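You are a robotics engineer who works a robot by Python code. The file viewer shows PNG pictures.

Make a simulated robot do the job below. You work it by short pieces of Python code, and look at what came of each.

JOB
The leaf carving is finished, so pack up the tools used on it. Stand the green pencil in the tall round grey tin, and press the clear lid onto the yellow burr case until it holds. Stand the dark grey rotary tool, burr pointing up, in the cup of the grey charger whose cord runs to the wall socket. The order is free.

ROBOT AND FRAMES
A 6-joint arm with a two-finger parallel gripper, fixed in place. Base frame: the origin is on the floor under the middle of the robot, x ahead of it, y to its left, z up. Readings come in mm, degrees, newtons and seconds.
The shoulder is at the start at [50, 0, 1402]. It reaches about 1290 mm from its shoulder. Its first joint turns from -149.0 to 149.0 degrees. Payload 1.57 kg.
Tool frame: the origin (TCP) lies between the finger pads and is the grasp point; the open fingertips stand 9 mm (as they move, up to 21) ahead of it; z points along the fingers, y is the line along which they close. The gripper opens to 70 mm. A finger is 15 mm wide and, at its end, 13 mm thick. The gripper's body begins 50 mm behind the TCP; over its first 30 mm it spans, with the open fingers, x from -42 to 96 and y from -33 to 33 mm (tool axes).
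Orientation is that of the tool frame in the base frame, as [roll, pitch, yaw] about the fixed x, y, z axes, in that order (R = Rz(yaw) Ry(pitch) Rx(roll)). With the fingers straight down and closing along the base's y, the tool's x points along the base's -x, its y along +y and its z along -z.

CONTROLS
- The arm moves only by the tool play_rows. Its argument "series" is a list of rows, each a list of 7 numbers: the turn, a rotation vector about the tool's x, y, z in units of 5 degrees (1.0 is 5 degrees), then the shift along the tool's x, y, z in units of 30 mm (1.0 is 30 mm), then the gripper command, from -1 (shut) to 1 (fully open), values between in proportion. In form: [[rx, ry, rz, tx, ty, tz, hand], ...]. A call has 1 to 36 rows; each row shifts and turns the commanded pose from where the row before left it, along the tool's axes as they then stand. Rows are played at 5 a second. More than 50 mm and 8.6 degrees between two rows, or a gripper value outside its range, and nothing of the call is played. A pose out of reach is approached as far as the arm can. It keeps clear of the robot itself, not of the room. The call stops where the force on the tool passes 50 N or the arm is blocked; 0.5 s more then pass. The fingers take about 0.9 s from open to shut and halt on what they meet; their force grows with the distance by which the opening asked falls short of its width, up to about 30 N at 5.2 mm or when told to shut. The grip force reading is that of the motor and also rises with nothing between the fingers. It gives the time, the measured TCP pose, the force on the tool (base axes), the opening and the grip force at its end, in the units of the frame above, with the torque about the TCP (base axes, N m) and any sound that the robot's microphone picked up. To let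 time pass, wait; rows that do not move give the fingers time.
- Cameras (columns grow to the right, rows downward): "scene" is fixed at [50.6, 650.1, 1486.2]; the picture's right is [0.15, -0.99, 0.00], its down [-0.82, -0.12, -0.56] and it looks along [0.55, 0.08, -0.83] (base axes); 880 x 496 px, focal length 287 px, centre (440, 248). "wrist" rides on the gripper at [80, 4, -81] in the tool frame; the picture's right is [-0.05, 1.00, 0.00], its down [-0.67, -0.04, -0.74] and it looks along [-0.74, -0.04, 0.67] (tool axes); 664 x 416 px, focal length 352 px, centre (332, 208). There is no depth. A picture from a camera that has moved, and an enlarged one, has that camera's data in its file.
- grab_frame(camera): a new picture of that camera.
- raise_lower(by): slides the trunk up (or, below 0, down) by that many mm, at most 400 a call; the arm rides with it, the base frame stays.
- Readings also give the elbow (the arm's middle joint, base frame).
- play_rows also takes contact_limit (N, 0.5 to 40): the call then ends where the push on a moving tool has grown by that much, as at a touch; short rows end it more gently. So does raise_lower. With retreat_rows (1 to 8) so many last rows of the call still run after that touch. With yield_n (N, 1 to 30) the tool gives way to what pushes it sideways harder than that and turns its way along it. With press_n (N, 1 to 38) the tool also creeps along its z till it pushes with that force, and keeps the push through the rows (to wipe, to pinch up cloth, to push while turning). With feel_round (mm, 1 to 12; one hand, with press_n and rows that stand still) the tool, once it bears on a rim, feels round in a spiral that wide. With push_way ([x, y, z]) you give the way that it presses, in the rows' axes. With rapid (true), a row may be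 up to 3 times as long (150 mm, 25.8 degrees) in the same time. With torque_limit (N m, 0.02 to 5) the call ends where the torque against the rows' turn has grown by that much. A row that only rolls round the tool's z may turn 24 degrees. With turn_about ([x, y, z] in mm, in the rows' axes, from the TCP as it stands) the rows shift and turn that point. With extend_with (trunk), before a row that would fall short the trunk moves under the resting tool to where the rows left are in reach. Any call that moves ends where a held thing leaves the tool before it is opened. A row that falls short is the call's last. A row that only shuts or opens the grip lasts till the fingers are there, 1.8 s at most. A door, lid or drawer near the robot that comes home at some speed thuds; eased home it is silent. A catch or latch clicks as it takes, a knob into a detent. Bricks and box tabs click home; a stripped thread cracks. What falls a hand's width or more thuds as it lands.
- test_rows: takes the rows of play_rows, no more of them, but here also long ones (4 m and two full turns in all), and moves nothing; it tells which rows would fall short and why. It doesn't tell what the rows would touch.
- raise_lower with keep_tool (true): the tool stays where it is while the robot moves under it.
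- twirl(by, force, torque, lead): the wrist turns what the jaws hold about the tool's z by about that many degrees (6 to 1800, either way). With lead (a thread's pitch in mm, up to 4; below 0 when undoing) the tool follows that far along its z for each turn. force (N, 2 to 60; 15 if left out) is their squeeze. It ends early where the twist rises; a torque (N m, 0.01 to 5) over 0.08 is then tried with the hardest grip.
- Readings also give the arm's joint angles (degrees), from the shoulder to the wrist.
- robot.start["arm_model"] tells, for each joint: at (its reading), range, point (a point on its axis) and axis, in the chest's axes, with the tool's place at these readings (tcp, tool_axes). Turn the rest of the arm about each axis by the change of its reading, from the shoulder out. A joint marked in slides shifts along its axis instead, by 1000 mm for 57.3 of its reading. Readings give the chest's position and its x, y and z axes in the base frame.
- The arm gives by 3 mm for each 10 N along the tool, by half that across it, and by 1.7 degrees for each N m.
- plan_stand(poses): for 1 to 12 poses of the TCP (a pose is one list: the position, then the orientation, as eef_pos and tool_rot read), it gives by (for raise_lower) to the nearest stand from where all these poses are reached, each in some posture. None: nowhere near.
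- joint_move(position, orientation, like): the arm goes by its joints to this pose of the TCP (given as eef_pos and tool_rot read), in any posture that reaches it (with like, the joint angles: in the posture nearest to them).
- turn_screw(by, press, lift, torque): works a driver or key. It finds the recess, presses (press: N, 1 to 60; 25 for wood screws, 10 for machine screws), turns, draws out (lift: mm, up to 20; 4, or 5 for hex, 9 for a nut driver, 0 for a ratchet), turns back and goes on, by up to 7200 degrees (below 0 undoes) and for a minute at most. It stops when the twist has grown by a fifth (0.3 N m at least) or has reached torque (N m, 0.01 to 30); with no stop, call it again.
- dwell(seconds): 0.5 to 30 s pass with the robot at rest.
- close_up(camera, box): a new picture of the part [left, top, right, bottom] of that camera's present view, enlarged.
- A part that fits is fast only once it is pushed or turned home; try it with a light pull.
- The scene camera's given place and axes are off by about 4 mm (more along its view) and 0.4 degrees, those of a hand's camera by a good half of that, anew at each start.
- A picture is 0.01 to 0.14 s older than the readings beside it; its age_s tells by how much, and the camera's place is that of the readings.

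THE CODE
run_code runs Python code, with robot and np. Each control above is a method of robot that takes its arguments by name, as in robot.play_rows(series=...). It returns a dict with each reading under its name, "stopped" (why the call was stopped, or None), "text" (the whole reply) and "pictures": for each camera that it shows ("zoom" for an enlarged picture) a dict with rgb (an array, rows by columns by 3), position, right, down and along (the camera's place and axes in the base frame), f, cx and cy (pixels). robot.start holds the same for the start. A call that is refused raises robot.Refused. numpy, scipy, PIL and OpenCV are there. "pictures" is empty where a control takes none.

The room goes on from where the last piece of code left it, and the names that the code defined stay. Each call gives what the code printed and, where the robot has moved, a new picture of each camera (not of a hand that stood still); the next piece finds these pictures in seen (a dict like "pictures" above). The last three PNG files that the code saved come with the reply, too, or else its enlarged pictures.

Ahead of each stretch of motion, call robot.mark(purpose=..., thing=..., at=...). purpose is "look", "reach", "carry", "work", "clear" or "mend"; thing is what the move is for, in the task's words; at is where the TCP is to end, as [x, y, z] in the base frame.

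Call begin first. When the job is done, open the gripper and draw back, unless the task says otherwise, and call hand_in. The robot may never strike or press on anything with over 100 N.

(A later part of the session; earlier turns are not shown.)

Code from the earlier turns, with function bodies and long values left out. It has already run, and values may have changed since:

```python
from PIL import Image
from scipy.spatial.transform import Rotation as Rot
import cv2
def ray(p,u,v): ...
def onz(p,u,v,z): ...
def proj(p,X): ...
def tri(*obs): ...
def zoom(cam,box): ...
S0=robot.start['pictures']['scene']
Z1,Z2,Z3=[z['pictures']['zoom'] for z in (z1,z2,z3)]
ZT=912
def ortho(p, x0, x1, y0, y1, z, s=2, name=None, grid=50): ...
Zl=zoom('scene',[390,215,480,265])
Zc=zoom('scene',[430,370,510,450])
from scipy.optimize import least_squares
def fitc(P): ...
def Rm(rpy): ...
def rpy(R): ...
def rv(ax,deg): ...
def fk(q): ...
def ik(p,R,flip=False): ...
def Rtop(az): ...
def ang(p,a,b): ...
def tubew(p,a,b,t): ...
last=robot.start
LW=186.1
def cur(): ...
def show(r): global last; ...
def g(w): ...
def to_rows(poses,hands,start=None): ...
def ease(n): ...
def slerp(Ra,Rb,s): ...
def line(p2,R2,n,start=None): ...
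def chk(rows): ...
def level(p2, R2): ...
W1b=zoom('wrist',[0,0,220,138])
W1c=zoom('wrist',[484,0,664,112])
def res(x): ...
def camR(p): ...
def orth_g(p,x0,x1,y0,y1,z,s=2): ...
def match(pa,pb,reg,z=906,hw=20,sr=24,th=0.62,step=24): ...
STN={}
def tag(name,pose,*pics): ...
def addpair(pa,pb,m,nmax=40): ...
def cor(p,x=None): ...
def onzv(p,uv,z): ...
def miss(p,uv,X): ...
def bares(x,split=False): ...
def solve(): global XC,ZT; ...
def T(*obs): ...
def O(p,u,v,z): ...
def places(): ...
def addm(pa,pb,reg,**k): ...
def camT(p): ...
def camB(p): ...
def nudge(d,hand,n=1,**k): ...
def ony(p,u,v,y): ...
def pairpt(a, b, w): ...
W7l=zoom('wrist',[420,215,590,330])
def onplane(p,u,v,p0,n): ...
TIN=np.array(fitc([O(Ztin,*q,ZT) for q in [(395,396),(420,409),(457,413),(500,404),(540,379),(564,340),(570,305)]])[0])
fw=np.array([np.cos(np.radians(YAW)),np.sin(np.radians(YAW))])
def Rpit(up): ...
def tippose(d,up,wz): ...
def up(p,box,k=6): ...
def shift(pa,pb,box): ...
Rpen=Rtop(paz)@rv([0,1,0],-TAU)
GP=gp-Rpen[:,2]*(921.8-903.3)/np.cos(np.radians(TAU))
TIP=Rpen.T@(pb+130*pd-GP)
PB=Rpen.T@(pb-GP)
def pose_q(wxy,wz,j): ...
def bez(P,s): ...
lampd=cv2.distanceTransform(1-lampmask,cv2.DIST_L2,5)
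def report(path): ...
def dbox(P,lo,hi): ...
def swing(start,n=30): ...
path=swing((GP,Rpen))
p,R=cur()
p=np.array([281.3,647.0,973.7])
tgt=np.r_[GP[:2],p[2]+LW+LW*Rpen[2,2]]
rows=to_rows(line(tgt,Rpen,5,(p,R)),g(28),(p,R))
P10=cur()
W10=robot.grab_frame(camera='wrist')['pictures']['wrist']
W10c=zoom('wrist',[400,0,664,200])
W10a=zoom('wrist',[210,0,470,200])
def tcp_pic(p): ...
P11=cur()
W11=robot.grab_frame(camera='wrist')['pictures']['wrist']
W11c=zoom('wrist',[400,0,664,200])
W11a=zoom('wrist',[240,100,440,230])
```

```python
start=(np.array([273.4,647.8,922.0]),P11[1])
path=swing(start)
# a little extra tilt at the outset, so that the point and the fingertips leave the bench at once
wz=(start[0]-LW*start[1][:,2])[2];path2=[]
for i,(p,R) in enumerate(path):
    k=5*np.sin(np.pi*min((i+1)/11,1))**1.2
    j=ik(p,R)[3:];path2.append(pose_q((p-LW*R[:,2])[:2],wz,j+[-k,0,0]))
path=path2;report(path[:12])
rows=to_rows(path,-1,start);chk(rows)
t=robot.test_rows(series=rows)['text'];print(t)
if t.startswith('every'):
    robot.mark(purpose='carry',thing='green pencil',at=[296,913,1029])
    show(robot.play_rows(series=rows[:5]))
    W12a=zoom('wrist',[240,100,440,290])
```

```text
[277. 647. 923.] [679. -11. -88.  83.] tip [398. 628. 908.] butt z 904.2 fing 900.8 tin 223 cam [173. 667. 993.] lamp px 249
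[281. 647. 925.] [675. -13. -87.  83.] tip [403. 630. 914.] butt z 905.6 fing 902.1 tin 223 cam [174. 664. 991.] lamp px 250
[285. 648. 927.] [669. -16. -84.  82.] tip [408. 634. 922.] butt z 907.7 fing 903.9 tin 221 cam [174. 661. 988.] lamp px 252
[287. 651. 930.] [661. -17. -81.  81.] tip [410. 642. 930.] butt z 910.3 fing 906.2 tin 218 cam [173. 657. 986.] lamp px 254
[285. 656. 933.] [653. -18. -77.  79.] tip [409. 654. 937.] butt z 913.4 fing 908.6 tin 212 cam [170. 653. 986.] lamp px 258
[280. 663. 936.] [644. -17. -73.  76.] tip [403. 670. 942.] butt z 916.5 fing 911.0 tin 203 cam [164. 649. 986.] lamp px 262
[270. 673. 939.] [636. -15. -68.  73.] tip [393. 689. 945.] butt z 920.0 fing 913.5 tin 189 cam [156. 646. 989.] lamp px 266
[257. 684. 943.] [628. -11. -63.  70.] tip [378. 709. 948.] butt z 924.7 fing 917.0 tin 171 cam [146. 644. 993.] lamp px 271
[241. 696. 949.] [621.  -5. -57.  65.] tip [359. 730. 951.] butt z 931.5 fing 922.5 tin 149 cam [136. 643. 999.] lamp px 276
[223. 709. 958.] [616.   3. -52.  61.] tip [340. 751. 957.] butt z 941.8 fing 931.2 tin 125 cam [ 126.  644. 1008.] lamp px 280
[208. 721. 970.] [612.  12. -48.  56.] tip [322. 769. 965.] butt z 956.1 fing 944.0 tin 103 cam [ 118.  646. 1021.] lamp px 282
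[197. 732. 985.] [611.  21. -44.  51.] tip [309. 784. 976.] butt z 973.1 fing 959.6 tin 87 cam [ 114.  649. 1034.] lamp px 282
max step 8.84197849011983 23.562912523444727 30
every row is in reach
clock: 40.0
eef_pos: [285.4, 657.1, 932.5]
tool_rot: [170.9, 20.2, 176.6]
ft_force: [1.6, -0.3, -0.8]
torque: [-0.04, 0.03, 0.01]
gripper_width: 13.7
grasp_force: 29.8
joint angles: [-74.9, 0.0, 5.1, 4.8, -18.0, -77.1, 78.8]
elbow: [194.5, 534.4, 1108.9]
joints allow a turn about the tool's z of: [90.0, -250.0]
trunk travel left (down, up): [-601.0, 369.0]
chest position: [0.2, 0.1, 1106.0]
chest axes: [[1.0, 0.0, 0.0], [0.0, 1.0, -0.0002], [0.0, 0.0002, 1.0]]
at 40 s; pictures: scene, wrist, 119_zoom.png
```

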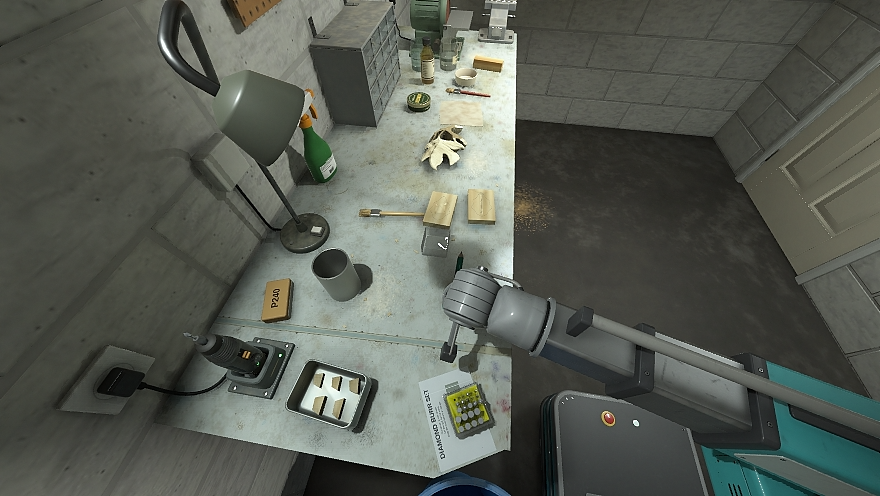

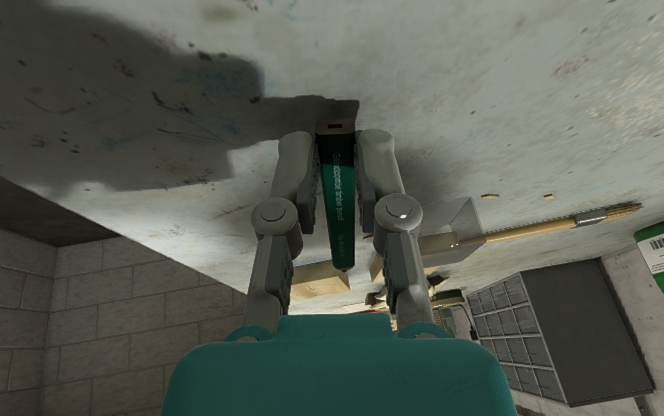

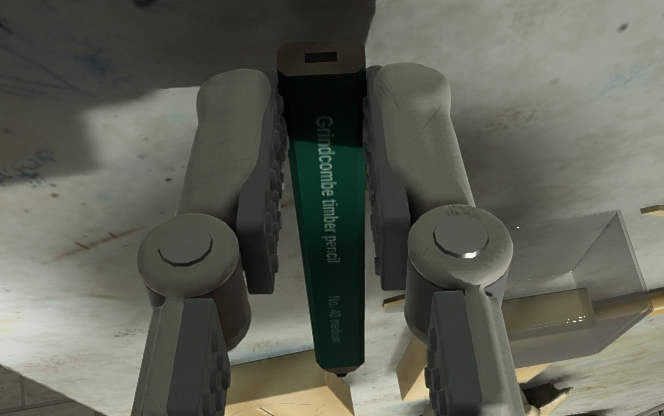

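```python
start=path[4]
path3=swing(start,26);report(path3);rows=to_rows(path3,-1,start);chk(rows)
print(robot.test_rows(series=rows)['text'])
```

```text
[287. 656. 933.] [653. -19. -77.  79.] tip [411. 656. 939.] butt z 914.1 fing 909.4 tin 211 cam [171. 653. 985.] lamp px 257
[292. 659. 936.] [652. -20. -75.  78.] tip [416. 660. 944.] butt z 916.3 fing 911.5 tin 208 cam [175. 653. 984.] lamp px 256
[300. 664. 940.] [651. -21. -73.  77.] tip [423. 667. 953.] butt z 920.1 fing 915.2 tin 203 cam [181. 653. 983.] lamp px 253
[309. 672. 945.] [651. -23. -69.  76.] tip [431. 679. 964.] butt z 925.4 fing 920.2 tin 194 cam [188. 655. 982.] lamp px 249
[316. 685. 950.] [651. -23. -64.  74.] tip [437. 698. 974.] butt z 931.2 fing 925.4 tin 181 cam [196. 660. 983.] lamp px 245
[317. 702. 954.] [653. -19. -59.  71.] tip [437. 720. 976.] butt z 935.6 fing 928.6 tin 162 cam [199. 667. 987.] lamp px 241
[312. 719. 957.] [656. -12. -54.  69.] tip [433. 741. 973.] butt z 939.6 fing 931.1 tin 143 cam [198. 676. 994.] lamp px 236
[305. 736. 962.] [660.  -4. -51.  66.] tip [426. 760. 969.] butt z 945.4 fing 935.2 tin 124 cam [ 196.  685. 1004.] lamp px 230
[297. 752. 969.] [665.   5. -47.  64.] tip [418. 779. 966.] butt z 954.3 fing 942.5 tin 105 cam [ 194.  695. 1017.] lamp px 225
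[290. 767. 979.] [670.  14. -44.  62.] tip [409. 796. 966.] butt z 966.8 fing 953.6 tin 87 cam [ 193.  704. 1033.] lamp px 219
[285. 781. 993.] [675.  24. -42.  60.] tip [402. 811. 968.] butt z 982.8 fing 968.2 tin 71 cam [ 194.  713. 1051.] lamp px 211
[ 282.  794. 1009.] [680.  35. -39.  58.] tip [396. 826. 972.] butt z 1001.5 fing 984.2 tin 57 cam [ 199.  721. 1071.] lamp px 201
[ 283.  805. 1026.] [686.  45. -37.  56.] tip [392. 839. 978.] butt z 1021.9 fing 1002.4 tin 45 cam [ 206.  728. 1092.] lamp px 190
[ 287.  815. 1044.] [692.  55. -35.  55.] tip [389. 850. 984.] butt z 1042.9 fing 1021.6 tin 38 cam [ 217.  733. 1113.] lamp px 179
[ 293.  822. 1062.] [697.  65. -34.  54.] tip [387. 860. 991.] butt z 1063.3 fing 1040.7 tin 38 cam [ 231.  737. 1133.] lamp px 168
[ 301.  828. 1078.] [703.  74. -32.  54.] tip [385. 869. 997.] butt z 1082.2 fing 1058.9 tin 41 cam [ 246.  740. 1151.] lamp px 157
[ 309.  833. 1092.] [709.  82. -32.  54.] tip [ 383.  877. 1003.] butt z 1099.0 fing 1075.4 tin 44 cam [ 263.  741. 1168.] lamp px 147
[ 317.  837. 1104.] [714.  90. -32.  56.] tip [ 378.  884. 1008.] butt z 1113.2 fing 1090.0 tin 43 cam [ 281.  742. 1181.] lamp px 139
[ 323.  840. 1114.] [719.  95. -32.  58.] tip [ 370.  891. 1013.] butt z 1124.9 fing 1102.4 tin 39 cam [ 297.  742. 1192.] lamp px 132
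[ 326.  842. 1122.] [724. 100. -33.  61.] tip [ 360.  896. 1017.] butt z 1134.0 fing 1112.5 tin 30 cam [ 312.  741. 1199.] lamp px 127
[ 326.  844. 1128.] [728. 103. -34.  65.] tip [ 347.  901. 1020.] butt z 1140.5 fing 1120.2 tin 20 cam [ 324.  742. 1204.] lamp px 122
[ 324.  845. 1132.] [732. 104. -36.  69.] tip [ 332.  903. 1023.] butt z 1144.6 fing 1125.4 tin 17 cam [ 332.  743. 1207.] lamp px 119
[ 321.  846. 1134.] [734. 104. -38.  73.] tip [ 319.  903. 1024.] butt z 1146.7 fing 1128.5 tin 22 cam [ 338.  745. 1209.] lamp px 117
[ 317.  846. 1134.] [736. 104. -39.  77.] tip [ 308.  903. 1025.] butt z 1147.5 fing 1130.0 tin 30 cam [ 342.  746. 1209.] lamp px 116
[ 314.  846. 1134.] [737. 104. -40.  79.] tip [ 301.  902. 1025.] butt z 1147.7 fing 1130.6 tin 36 cam [ 343.  747. 1209.] lamp px 115
[ 313.  846. 1134.] [738. 104. -41.  79.] tip [ 299.  902. 1025.] butt z 1147.7 fing 1130.7 tin 37 cam [ 344.  748. 1209.] lamp px 115
max step 9.39405580592884 20.726824575244834 26
every row is in reach
at 40 s; pictures: scene, wrist
```

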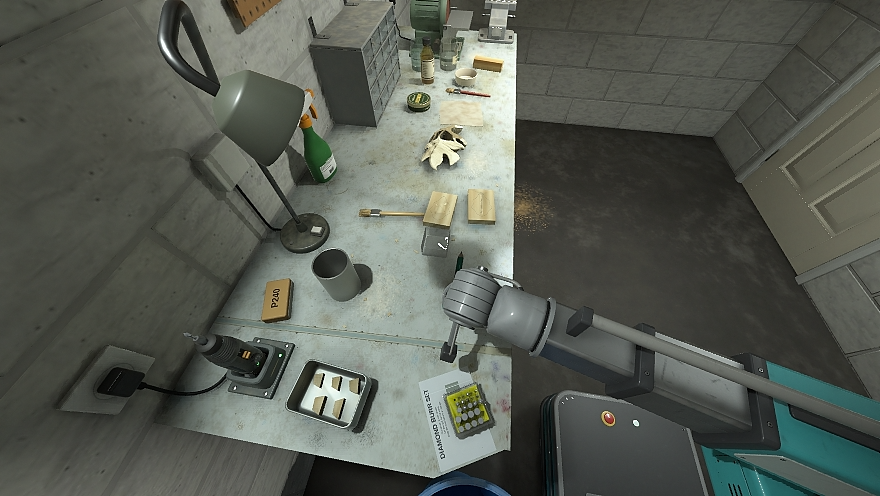

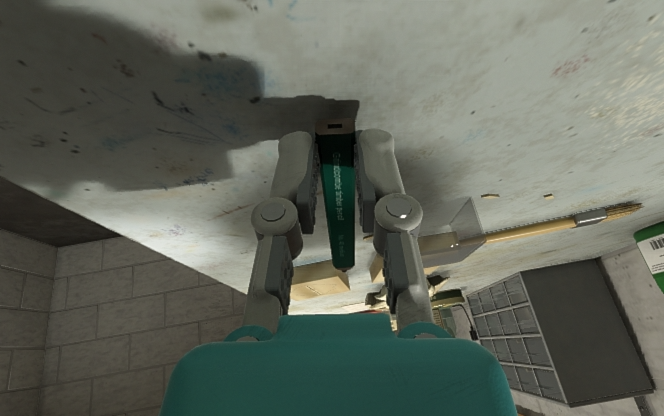

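```python
path3=swing(start,31);rows=to_rows(path3,-1,start);chk(rows)
PPs=np.array([PB+(TIP-PB)*s for s in np.linspace(0,1,14)])
dl=min(dbox(p+PPs@R.T,[409,689,800],[470,750,933]).min() for p,R in path3)
dt=min(np.hypot(abs(np.linalg.norm(q[:2]-TIN)-34.5),max(q[2]-1006,0)) for p,R in path3 for q in p+PPs@R.T);print(dl,dt)
if dl>20 and dt>12:
    show(robot.play_rows(series=rows))
    P13=cur();W13a=zoom('wrist',[200,110,480,330]);S13=zoom('scene',[260,170,420,310]);tag('13',P13,W13a)
    print(path3[-1][0],proj(cor(S13),P13[0]+P13[1]@TIP))
```

```text
max step 7.887682299359246 17.377165843519574 31
25.95959808701568 16.59834089385984
clock: 46.4
eef_pos: [314.1, 847.2, 1133.5]
tool_rot: [-0.5, -80.9, -74.2]
ft_force: [0.2, 0.1, -0.5]
torque: [0.0, -0.05, -0.02]
gripper_width: 13.7
grasp_force: 29.6
joint angles: [-65.0, 0.0, 7.5, 7.3, 103.7, -41.1, 79.7]
elbow: [320.5, 578.0, 1108.1]
joints allow a turn about the tool's z of: [90.0, -250.0]
trunk travel left (down, up): [-601.0, 369.0]
chest position: [0.2, -0.1, 1105.2]
chest axes: [[1.0, 0.0, 0.0], [0.0, 1.0, 0.0], [0.0, 0.0, 1.0]]
[ 313.35  846.39 1134.33] [399.1 310.7]
at 46 s; pictures: scene, wrist, 124_zoom.png, 125_zoom.png
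```

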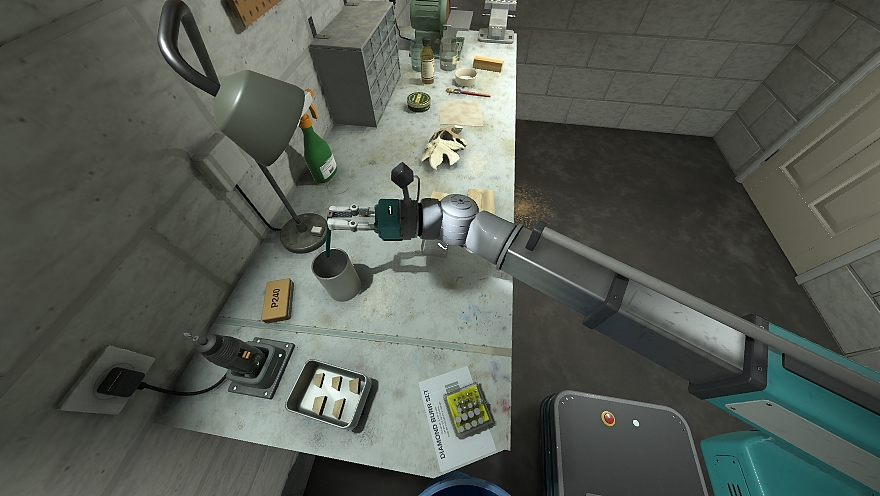

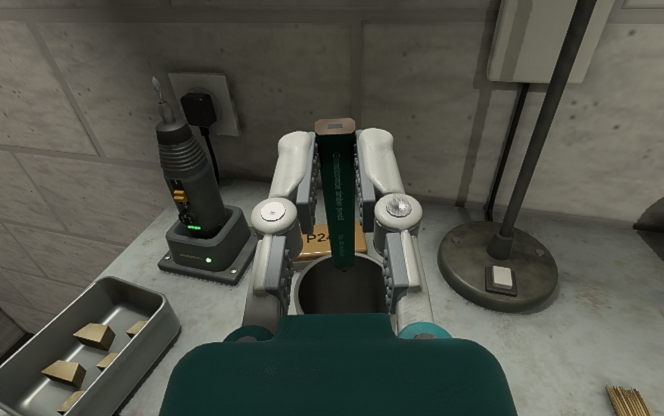

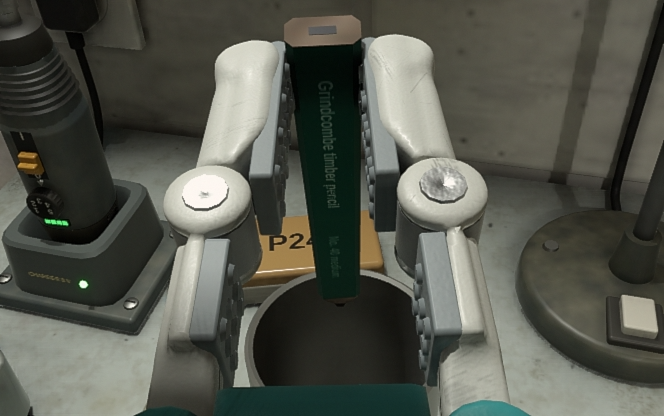

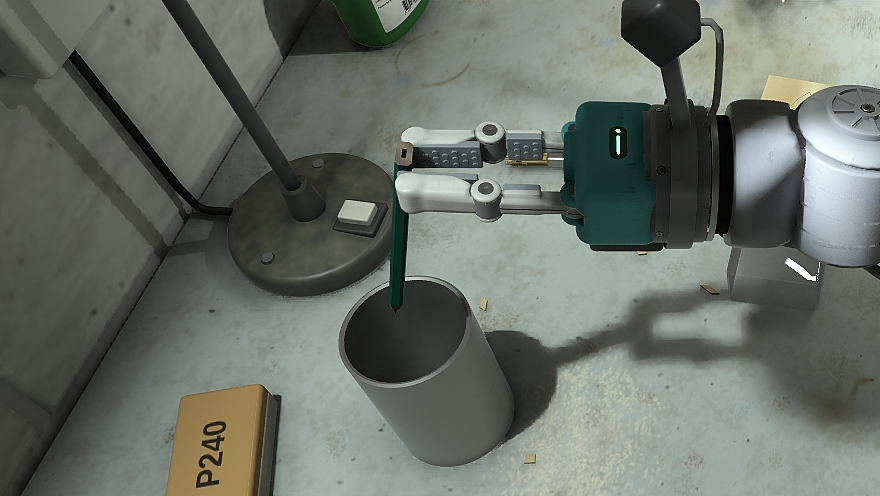

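```python
print('rim by wrist',fitc([O(W13a,*q,1005.5) for q in [(245,350),(262,305),(300,276),(375,273),(410,294),(250,385)]]))
start=path3[-1];wz=(start[0]-LW*start[1][:,2])[2]
pin=[tippose(-3+2.5*s,9-32.9*s,wz) for s in ease(14)];report(pin[-2:])
rows=to_rows(pin,-1,start);chk(rows)
t=robot.test_rows(series=rows)['text'];print(t)
if t.startswith('every'):
    show(robot.play_rows(series=rows))
    S14=zoom('scene',[280,210,400,310])
```

```text
rim by wrist (array([296.77, 903.56]), 35.0)
[ 295.  914. 1031.] [803.  54. -42. 119.] tip [298. 904. 908.] butt z 1034.5 fing 1016.5 tin 12 cam [ 311.  870. 1150.] lamp px 72
[ 295.  915. 1030.] [805.  53. -42. 119.] tip [298. 904. 907.] butt z 1032.9 fing 1014.9 tin 11 cam [ 311.  872. 1149.] lamp px 72
max step 3.501020408163282 13.645895838290773 14
every row is in reach
clock: 49.6
eef_pos: [294.5, 915.1, 1029.2]
tool_rot: [-179.7, -66.1, 105.0]
ft_force: [-0.1, 0.4, -0.4]
torque: [-0.02, 0.0, 0.01]
gripper_width: 13.7
grasp_force: 30.3
joint angles: [-69.0, 0.0, 9.4, 9.2, 53.2, -42.5, 119.0]
elbow: [301.8, 658.5, 1105.3]
joints allow a turn about the tool's z of: [50.0, -290.0]
trunk travel left (down, up): [-601.0, 369.0]
chest position: [-0.4, 1.2, 1106.7]
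chest axes: [[1.0, 0.0, 0.0], [0.0, 1.0, -0.0002], [0.0, 0.0002, 1.0]]
at 50 s; pictures: scene, wrist, 129_zoom.png
```

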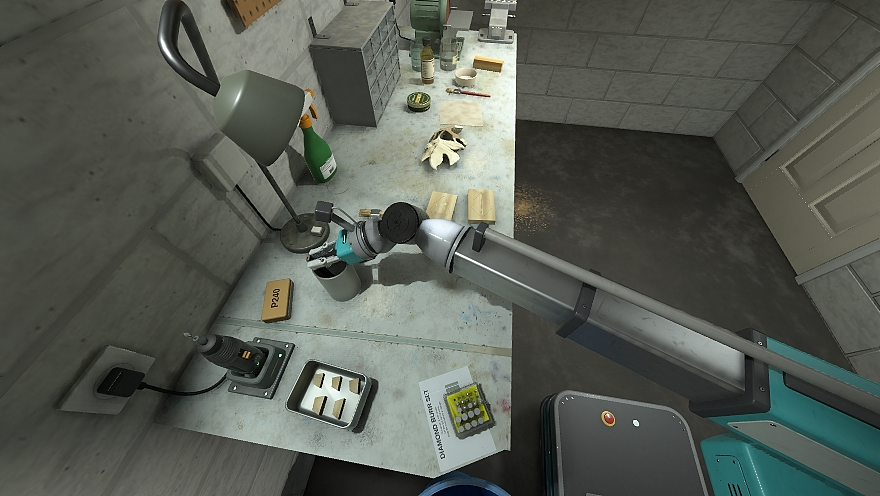

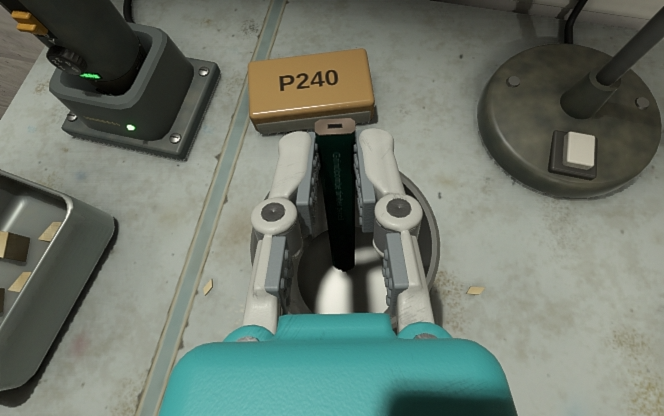

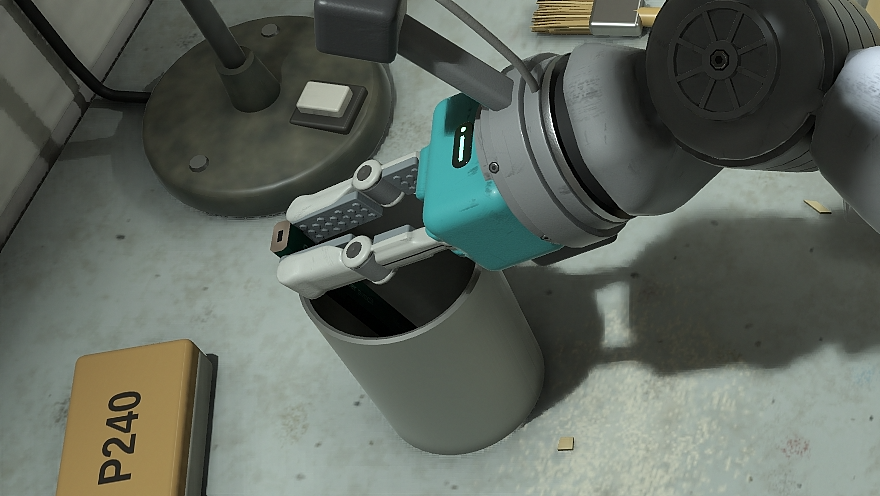

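```python
start=pin[-1];back=start[0]-np.r_[fw,0]*55
print('lamp px after raise',[round(float(lampd[tuple(proj(cor(S0),back+[0,0,50]+start[1]@q).astype(int)[::-1])])) for q in ([110,20,-80],[110,-15,-80],[95,20,-62],[95,-15,-62])])
robot.mark(purpose='clear',thing='green pencil',at=[float(v) for v in back])
rows=[[0,0,0,0,0,0,g(22)],[0,0,0,0,0,0,g(36)]]+to_rows(line(back,start[1],6,start),[g(50),g(62),1,1,1,1],start)
show(robot.play_rows(series=rows))
S15=zoom('scene',[280,210,400,310])
lc=np.array([T((Zl,302,319),(W7l,487,199))[0],T((Zl,347,120),(W7l,421,358))[0],T((Zl,589,151),(W1c,435,371))[0],T((Zl,557,349),(W1c,143,316))[0]]);print(lc,lc.mean(0))
```

```text
lamp px after raise [58, 67, 63, 71]
clock: 52.1
eef_pos: [307.2, 863.0, 1031.0]
tool_rot: [-179.7, -66.1, 105.0]
ft_force: [0.4, -0.4, -0.5]
torque: [-0.01, -0.01, -0.01]
gripper_width: 70.4
grasp_force: 0.0
joint angles: [-66.5, 0.0, 8.2, 8.0, 54.7, -44.5, 116.9]
elbow: [314.8, 609.7, 1105.9]
joints allow a turn about the tool's z of: [50.0, -290.0]
trunk travel left (down, up): [-601.0, 369.0]
chest position: [-0.4, 1.0, 1106.8]
chest axes: [[1.0, 0.0, 0.0], [0.0, 1.0, 0.0], [0.0, 0.0, 1.0]]
[[408.84 749.93 932.78]
 [469.23 750.34 933.  ]
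 [470.37 689.12 931.74]
 [410.84 688.71 931.36]] [439.82 719.53 932.22]
at 52 s; pictures: scene, wrist, 132_zoom.png
```

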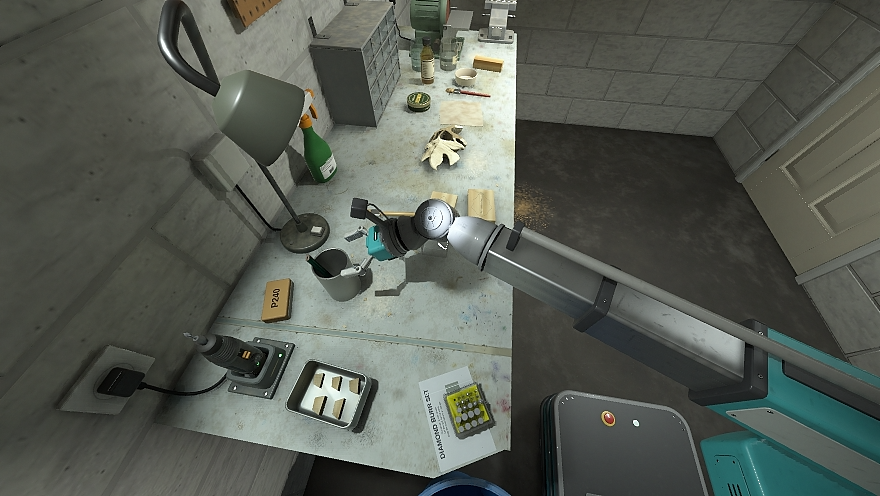

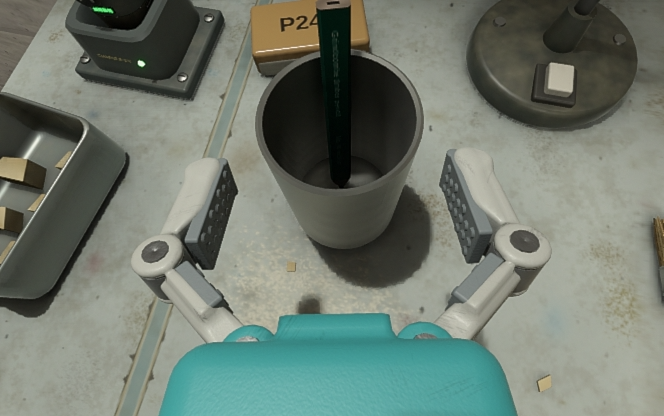

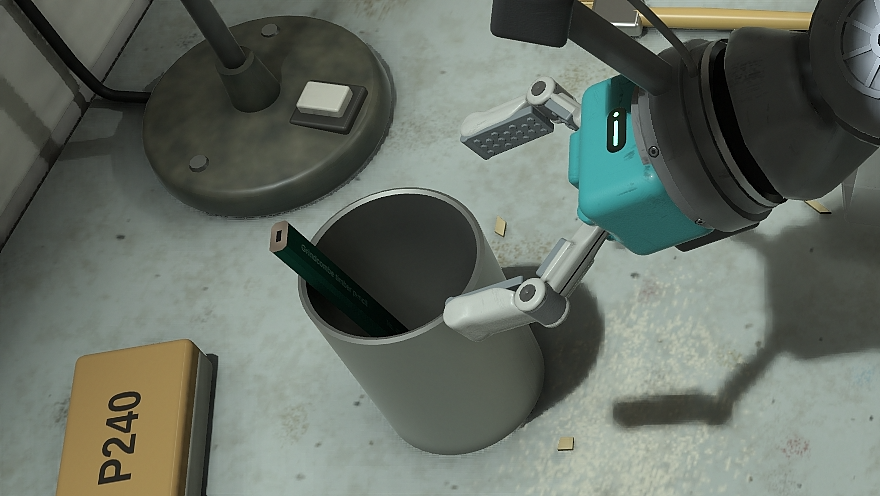

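```python
lc=np.array([O(Zl,*q,932.7) for q in [(302,319),(347,120),(589,151),(557,349)]]);LID=lc.mean(0);print(lc,LID)
Rl=Rtop(180.3)
p,R=back+[0,0,45],pin[-1][1];wz=(p-LW*R[:,2])[2]
path=line(np.r_[LID[:2],wz-LW],Rl,18,(p,R))
FP=np.array([[x,y,z] for x in (-9,9) for y,z in ((-48,9),(48,9),(-35,9),(35,9),(-53,-30),(53,-30))])
dt=min(np.hypot(max(np.linalg.norm(q[:2]-TIN)-36,0),max(q[2]-1006,0)) for p_,R_ in path for q in p_+FP@R_.T)
zl=min(q[2] for p_,R_ in path for q in p_+FP@R_.T);print('tin',dt,'lowest',zl)
rows=to_rows(path,1,(p,R));chk(rows)
if dt>15 and zl>945:
    robot.mark(purpose='reach',thing='clear lid',at=[float(LID[0]),float(LID[1]),924])
    show(robot.raise_lower(by=45))
    t=robot.test_rows(series=rows)['text'];print(t)
    if t.startswith('every'): show(robot.play_rows(series=rows))
    P16=cur();W16c=zoom('wrist',[420,0,664,150]);W16d=zoom('wrist',[0,0,250,160]);W16a=zoom('wrist',[190,60,490,250]);tag('16',P16,W16a,W16c,W16d)
```

```text
[[408.92 749.88 932.7 ]
 [469.59 750.11 932.7 ]
 [469.38 688.95 932.7 ]
 [409.9  688.6  932.7 ]] [439.45 719.39 932.7 ]
tin 34.67945704053257 lowest 952.2086992115221
max step 8.037025393045653 21.085409119109972 18
clock: 53.1
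eef_pos: [308.0, 863.3, 1075.6]
tool_rot: [-179.7, -66.0, 105.0]
ft_force: [0.8, 0.0, 0.2]
torque: [-0.01, 0.0, -0.01]
gripper_width: 70.4
grasp_force: 0.1
joint angles: [-66.6, 0.0, 8.2, 7.9, 54.6, -44.5, 117.0]
elbow: [313.4, 605.9, 1151.0]
trunk travel left (down, up): [-646.0, 324.0]
chest position: [-0.3, -0.1, 1151.0]
chest axes: [[1.0, 0.0, 0.0], [0.0, 1.0, -0.0001], [0.0, 0.0001, 1.0]]
every row is in reach
clock: 57.1
eef_pos: [437.6, 719.7, 966.1]
tool_rot: [-179.7, 0.0, -179.5]
ft_force: [0.6, -0.2, 0.2]
torque: [0.0, 0.0, -0.01]
gripper_width: 70.4
grasp_force: 0.0
joint angles: [-61.7, 0.0, 9.8, 9.6, 0.0, -90.2, 61.2]
elbow: [392.1, 633.3, 1153.3]
joints allow a turn about the tool's z of: [110.0, -230.0]
trunk travel left (down, up): [-646.0, 324.0]
chest position: [-0.3, -0.1, 1151.0]
chest axes: [[1.0, 0.0, 0.0], [0.0, 1.0, -0.0001], [0.0, 0.0001, 1.0]]
at 57 s; pictures: scene, wrist, 137_zoom.png, 138_zoom.png, 139_zoom.png
```

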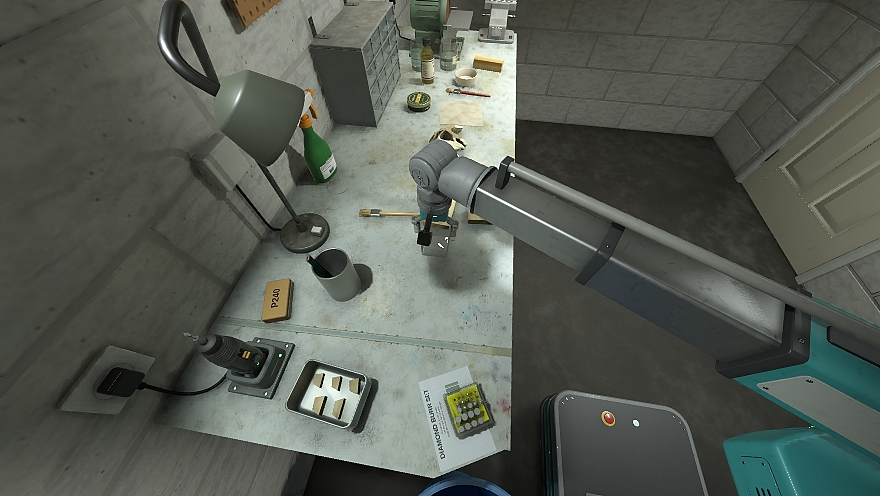

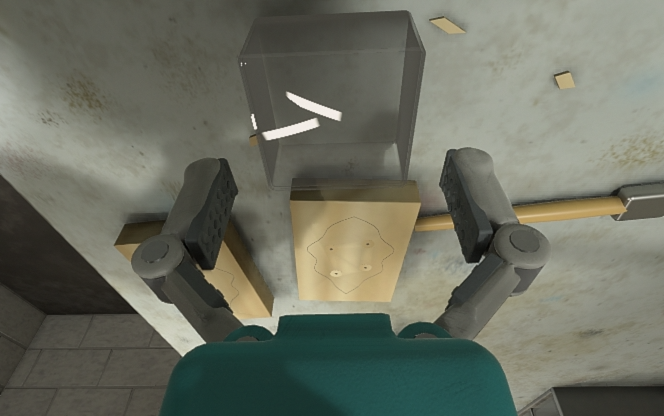

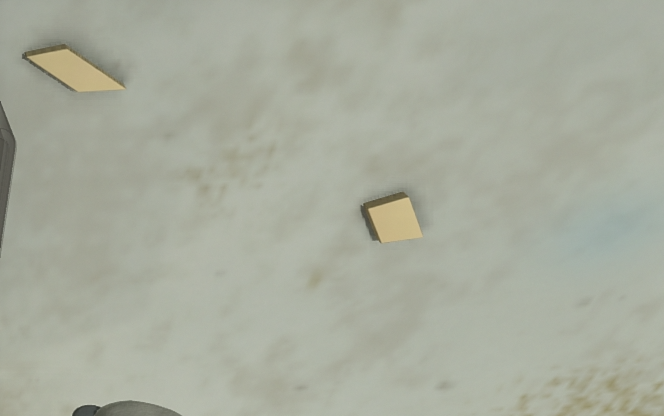

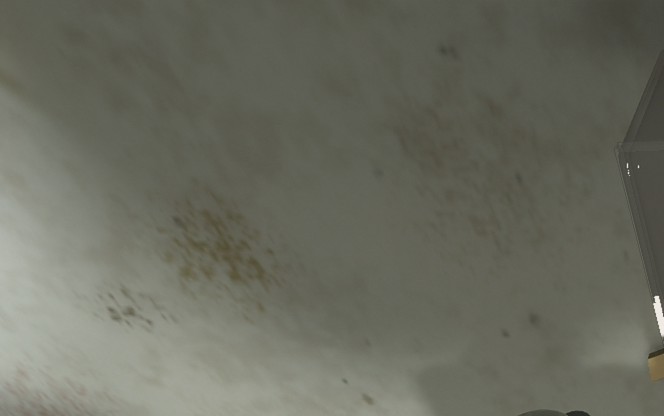

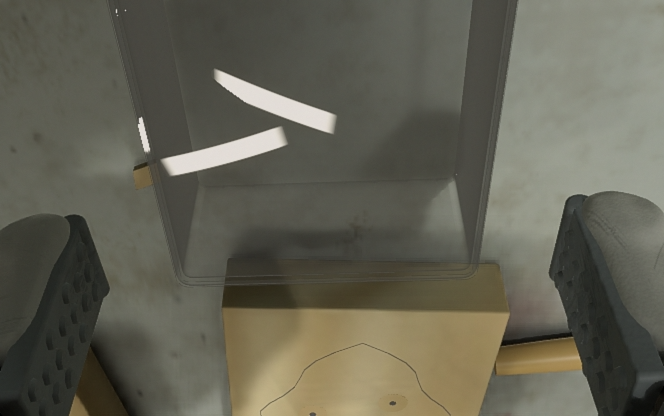

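```python
W16=seen['wrist'];W16b=zoom('wrist',[225,0,440,135]);tag('16',P16,W16,W16b)
addm(Z1,W16c,(390,500,740,920));addm(Z1,W16d,(380,500,520,700));solve()
tc=tcp_pic(W16);print('TCP by picture',tc)
def boxedges(c,yaw,hw,z0,z1):
    Rz=rv([0,0,1],yaw);C=[np.r_[c[:2],0]+Rz@[sx*hw,sy*hw,0] for sx,sy in((-1,-1),(1,-1),(1,1),(-1,1))];E=[]
    for i in range(4):
        for z in (z0,z1): E.append((C[i]+[0,0,z],C[(i+1)%4]+[0,0,z]))
        E.append((C[i]+[0,0,z0],C[i]+[0,0,z1]))
    return E
def overlay(p,sets,name,k=2,gain=1.4):
    im=cv2.resize(np.clip(p['rgb']*gain,0,255).astype(np.uint8),None,fx=k,fy=k,interpolation=cv2.INTER_CUBIC)
    for E,col in sets:
        for a,b in E:
            for s in np.linspace(0,1,13):
                u=proj(p,a+(b-a)*s)*k;cv2.circle(im,(int(u[0]),int(u[1])),1,col,-1)
    Image.fromarray(im).save(name)
E=boxedges(LID,0.3,30.4,ZT,ZT+33.3)
overlay(cor(W16b),[(E,(255,0,0))],'a.png');overlay(cor(W16a),[(E,(255,0,0))],'b.png')
Zc2=zoom('scene',[428,372,512,446]);Image.fromarray(cv2.resize(Zc2['rgb'][20:480,220:660],None,fx=2.4,fy=2.4,interpolation=cv2.INTER_CUBIC)).save('c.png')
```

```text
20 [-1.72 -0.51  0.  ] [0.13 0.13 0.  ]
35 [-1.44 -0.9   0.  ] [0.04 0.11 0.  ]
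scene [-1.08  1.17 -4.25 -0.37 -0.06 -0.41] wrist [-1.47 -0.2   0.01  0.   -0.26 -0.15] ZT 899.2 +- 0.7 pivot [  8.33  45.99 -28.6 ] stn [-0.15  0.38  0.86  0.47 -0.7   0.05 -0.49 -0.19 -0.01 -0.86  0.05 -0.49
 -0.   -0.    0.   -0.   -0.    0.    0.89  0.81 -0.32 -0.65  0.4   0.15
 -0.86  0.28  0.28  0.44  0.72  0.06  0.92 -2.16 -0.21  0.    0.    0.
 -0.   -0.    0.   -1.34 -0.53  0.22]
rms [0.18, 0.16, 0.19, 0.23, 0.22, 0.16, 0.34, 0.42, 0.09, 0.1, 0.06, 0.33, 1.16, 0.19, 0.3, 0.18, 0.24, 0.13, 0.34, 0.17, 0.65, 0.5, 0.78, 0.25, 0.64, 0.58, 1.08, 0.5, 0.97, 0.24, 0.61]
TCP by picture [438.71 720.24 964.04]
at 57 s; pictures: a.png, b.png, c.png
```

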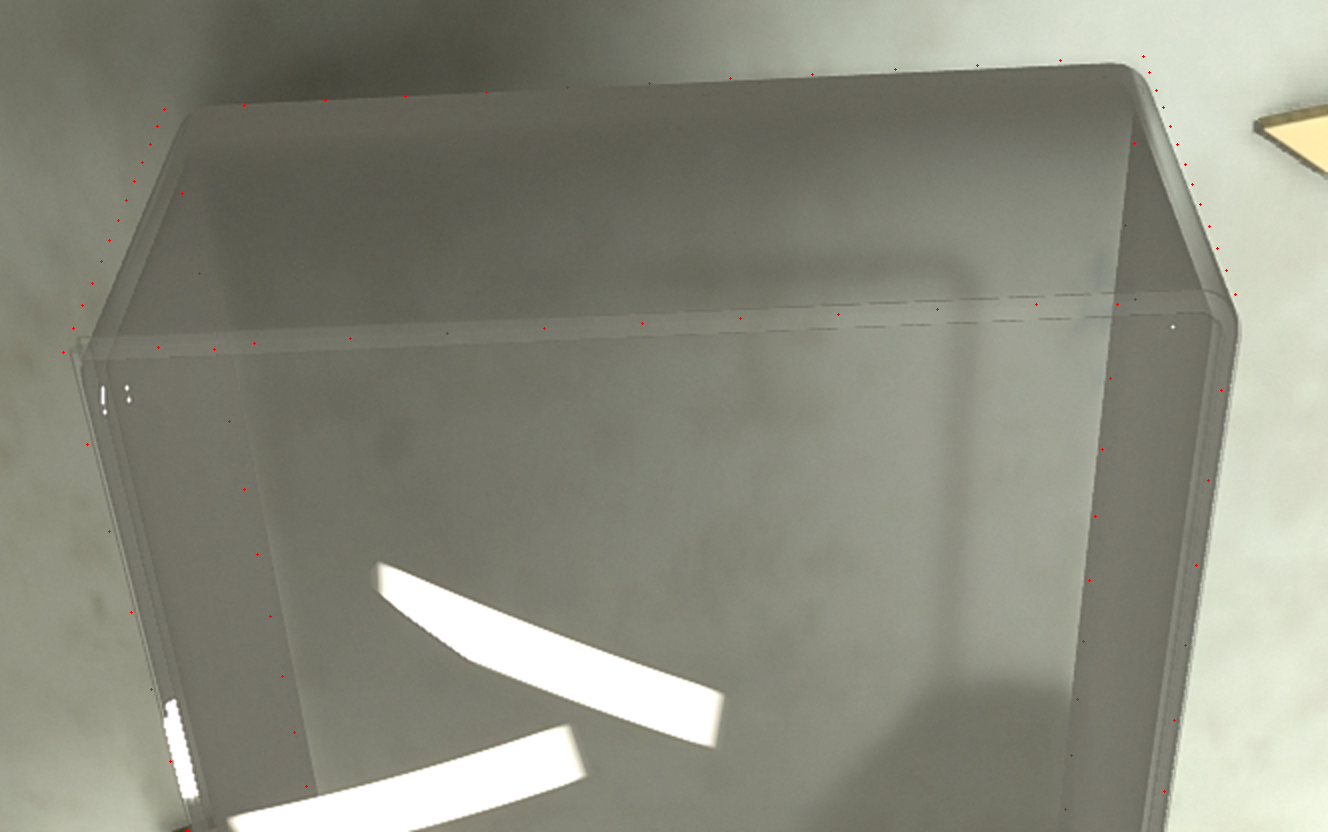

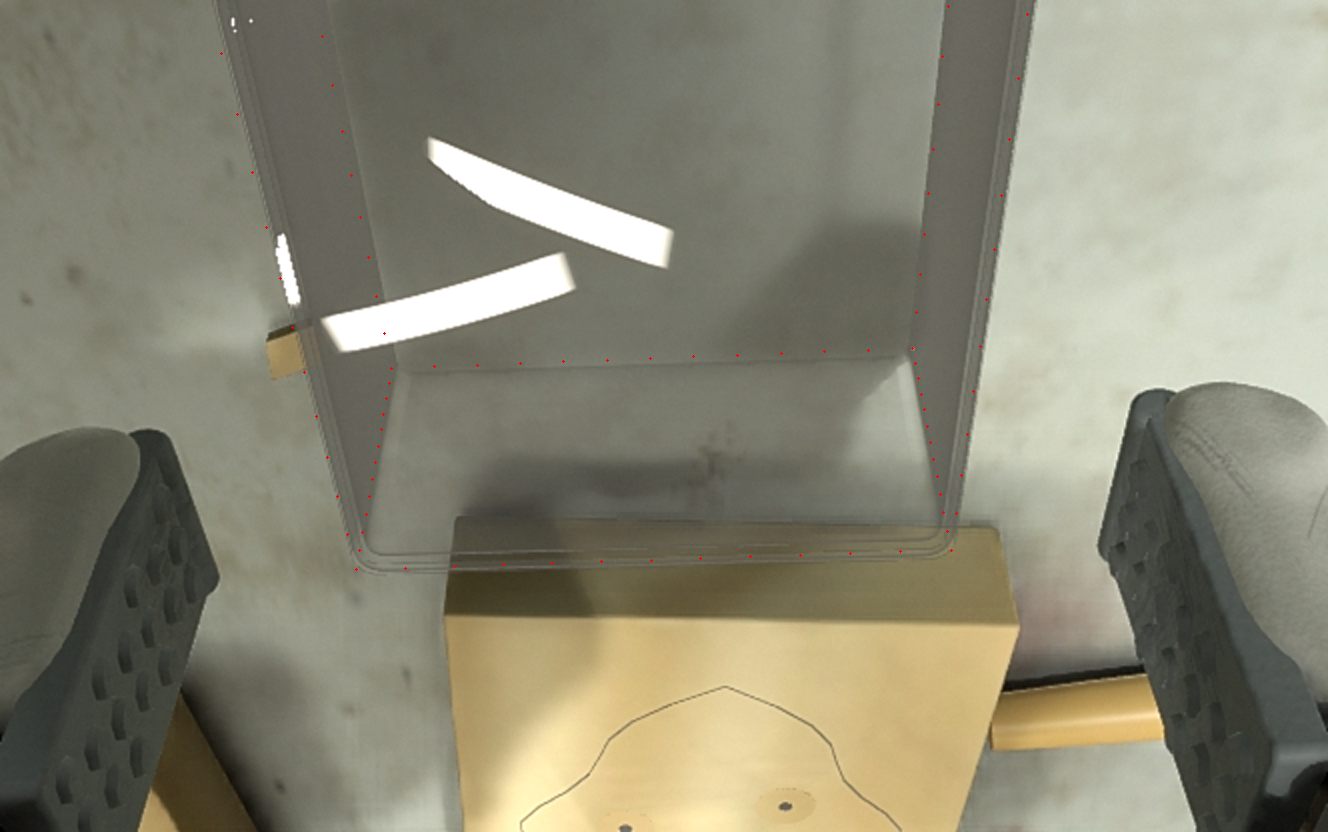

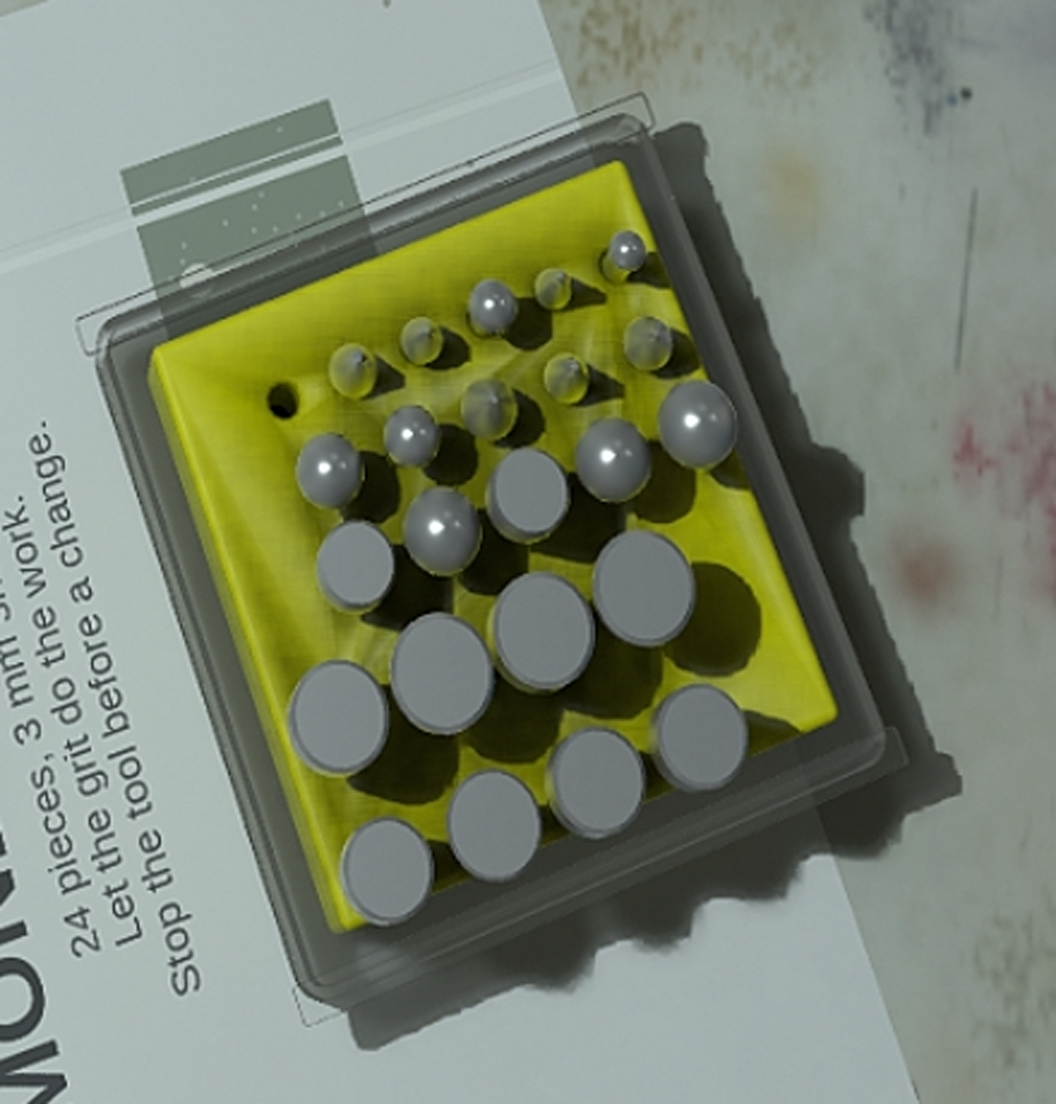

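```python
print('burr',T((Zc,505,193),(W1b,820-664,383)),T((Zc,484,257),(W1b,714-664,378)))
show(robot.raise_lower(by=-40.5))
if last['stopped'] is None and abs(last['ft_force'][2])<4:
    show(robot.play_rows(series=[[0,0,0,0,0,0,-1]]*2))
    P17=cur();W17=robot.grab_frame(camera='wrist')['pictures']['wrist']
    W17c=zoom('wrist',[450,60,664,250]);W17d=zoom('wrist',[0,60,220,250]);W17a=zoom('wrist',[170,40,500,320]);tag('17',P17,W17,W17a,W17c,W17d)
```

```text
burr (array([111.42, 589.04, 936.68]), [0.1, 0.1]) (array([ 94.7 , 594.1 , 942.39]), [0.1, 0.1])
clock: 58.2
eef_pos: [439.2, 719.8, 925.6]
tool_rot: [-179.8, 0.1, -179.6]
ft_force: [-0.8, 0.4, 0.0]
torque: [-0.05, -0.03, -0.03]
gripper_width: 70.4
grasp_force: 0.1
joint angles: [-61.7, 0.0, 9.8, 9.6, 0.0, -90.1, 61.2]
elbow: [391.6, 632.8, 1112.5]
trunk travel left (down, up): [-606.0, 364.0]
chest position: [-0.4, -0.4, 1111.1]
chest axes: [[1.0, 0.0, 0.0], [0.0, 1.0, -0.0001], [0.0, 0.0001, 1.0]]
clock: 59.1
eef_pos: [439.2, 719.7, 926.0]
tool_rot: [-179.8, 0.0, -179.6]
ft_force: [1.2, 0.9, 4.7]
mean force: [0.31, 0.0, 1.87]
torque: [-0.06, 0.0, 0.02]
gripper_width: 61.5
grasp_force: 29.3
joint angles: [-61.6, 0.0, 9.8, 9.6, 0.0, -90.1, 61.2]
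elbow: [391.3, 636.7, 1110.6]
joints allow a turn about the tool's z of: [110.0, -230.0]
trunk travel left (down, up): [-606.0, 364.0]
chest position: [-0.5, -0.7, 1111.2]
chest axes: [[1.0, 0.0, 0.0001], [0.0, 1.0, 0.0002], [-0.0001, -0.0002, 1.0]]
at 59 s; pictures: scene, wrist, 146_zoom.png, 147_zoom.png, 148_zoom.png
```

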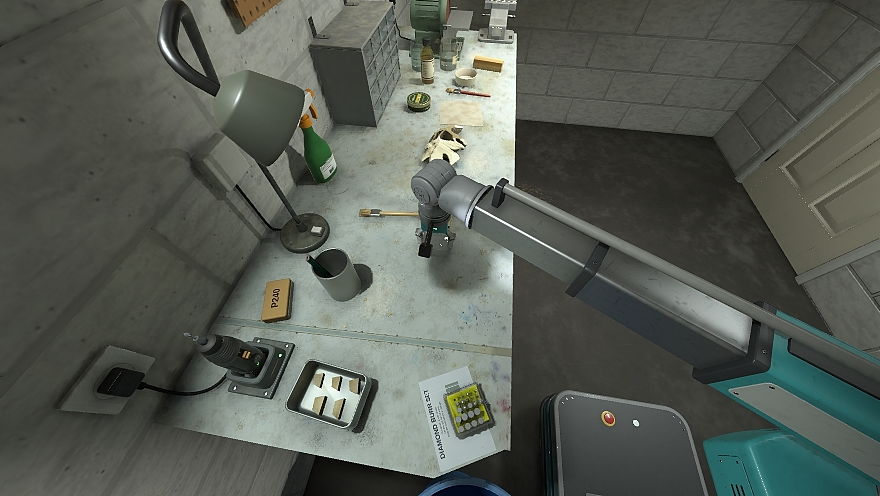

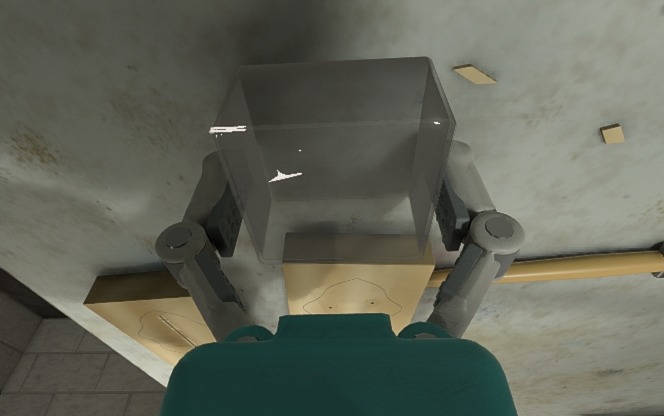

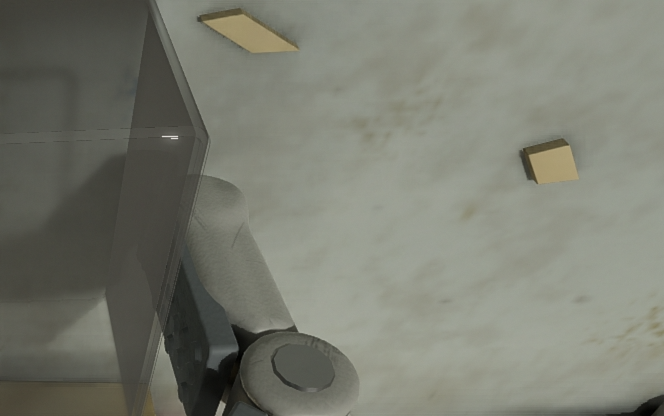

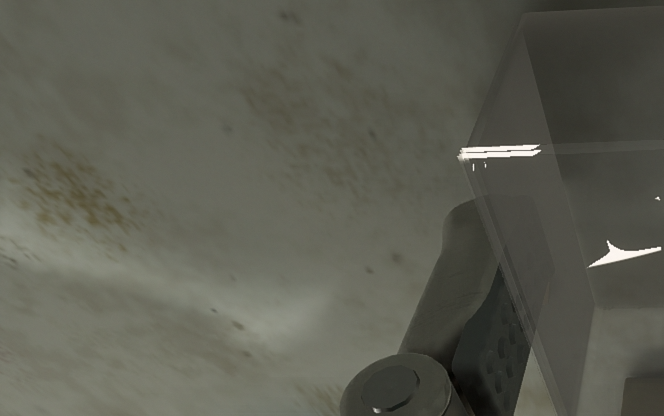

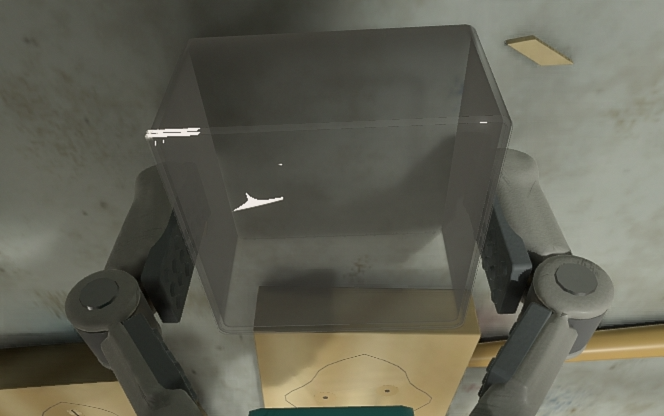

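```python
addm(Z1,W17c,(390,500,755,920));addm(Z1,W17d,(380,500,520,685));solve()
tc=tcp_pic(W17);print('TCP by picture',tc)
def linedist(p,uv,a,b):
    o,d=ray(p,*uv);n=np.cross(b-a,d);return (a-o)@n/np.linalg.norm(n)
# lid edges in W17a: near bottom, side bottoms, side tops, far top
def lidres(x):
    E=boxedges(x[:2],x[2],30.2,ZT,ZT+33.3);p=cor(W17a)
    return [linedist(p,uv,*E[i]) for uv,i in [((200,38),9),((460,25),9),((155,160),1),((215,315),1),((508,140),7),((466,310),7)]]
s=least_squares(lidres,[439,720,0]);print(s.x,s.fun)
overlay(cor(W17a),[(boxedges(s.x[:2],s.x[2],30.2,ZT,ZT+33.3),(255,0,0))],'a.png')
LIDH=P17[1].T@(np.r_[s.x[:2],ZT]-tc);RLH=P17[1].T@rv([0,0,1],s.x[2]);print('lid bottom centre in hand',LIDH)
zy=np.mean([T((Zc,294,166),(W1b,698-664,134))[0][2],T((Zc,477,92),(W1b,947-664,332))[0][2]]);print('yellow top',zy)
c=np.array([O(Zc2,220+u/2.4,20+v/2.4,zy) for u,v in [(153,350),(623,158),(838,718),(340,936)]]);print(c,c.mean(0))
print([(round(np.linalg.norm(c[(i+1)%4]-c[i]),1),round(np.degrees(np.arctan2(*(c[(i+1)%4]-c[i])[1::-1]))%90,1)) for i in range(4)])
CASE=c.mean(0)
ortho(cor(Zc2),45,155,555,665,zy,9,'b.png',10)
```

```text
15 [ 0.33 -0.46  0.  ] [0.09 0.13 0.  ]
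21 [ 0.27 -1.37  0.  ] [0.1  0.09 0.  ]
scene [-1.06  1.21 -4.35 -0.37 -0.07 -0.41] wrist [-1.6  -0.22 -0.02  0.   -0.26 -0.15] ZT 899.1 +- 0.7 pivot [  8.31  46.   -28.53] stn [-0.09  0.43  0.88  0.55 -0.67  0.02 -0.41 -0.16 -0.06 -0.86  0.12 -0.51
 -0.   -0.    0.    0.    0.    0.    0.92  0.88 -0.4  -0.63  0.51  0.1
 -0.84  0.39  0.22  0.45  0.83  0.01  0.91 -2.05 -0.24 -0.   -0.   -0.
  0.   -0.   -0.   -1.31 -0.39  0.16 -0.07 -0.76  0.45]
rms [0.17, 0.16, 0.19, 0.23, 0.22, 0.16, 0.34, 0.42, 0.09, 0.1, 0.07, 0.33, 1.16, 0.19, 0.3, 0.18, 0.24, 0.13, 0.34, 0.17, 0.16, 0.1, 0.61, 0.5, 0.77, 0.21, 0.69, 0.59, 1.08, 0.55, 0.96, 0.23, 0.62]
TCP by picture [438.96 720.42 924.47]
[439.52 720.72   0.47] [ 0.06 -0.06  0.11 -0.17  0.04 -0.1 ]
lid bottom centre in hand [-0.56  0.38 25.32]
yellow top 924.0029638512793
[[110.64 646.82 924.  ]
 [137.64 597.64 924.  ]
 [ 87.43 570.75 924.  ]
 [ 60.27 620.27 924.  ]] [ 99.   608.87 924.  ]
[(np.float64(56.1), np.float64(28.8)), (np.float64(57.0), np.float64(28.2)), (np.float64(56.5), np.float64(28.8)), (np.float64(56.9), np.float64(27.8))]
at 59 s; pictures: a.png, b.png
```

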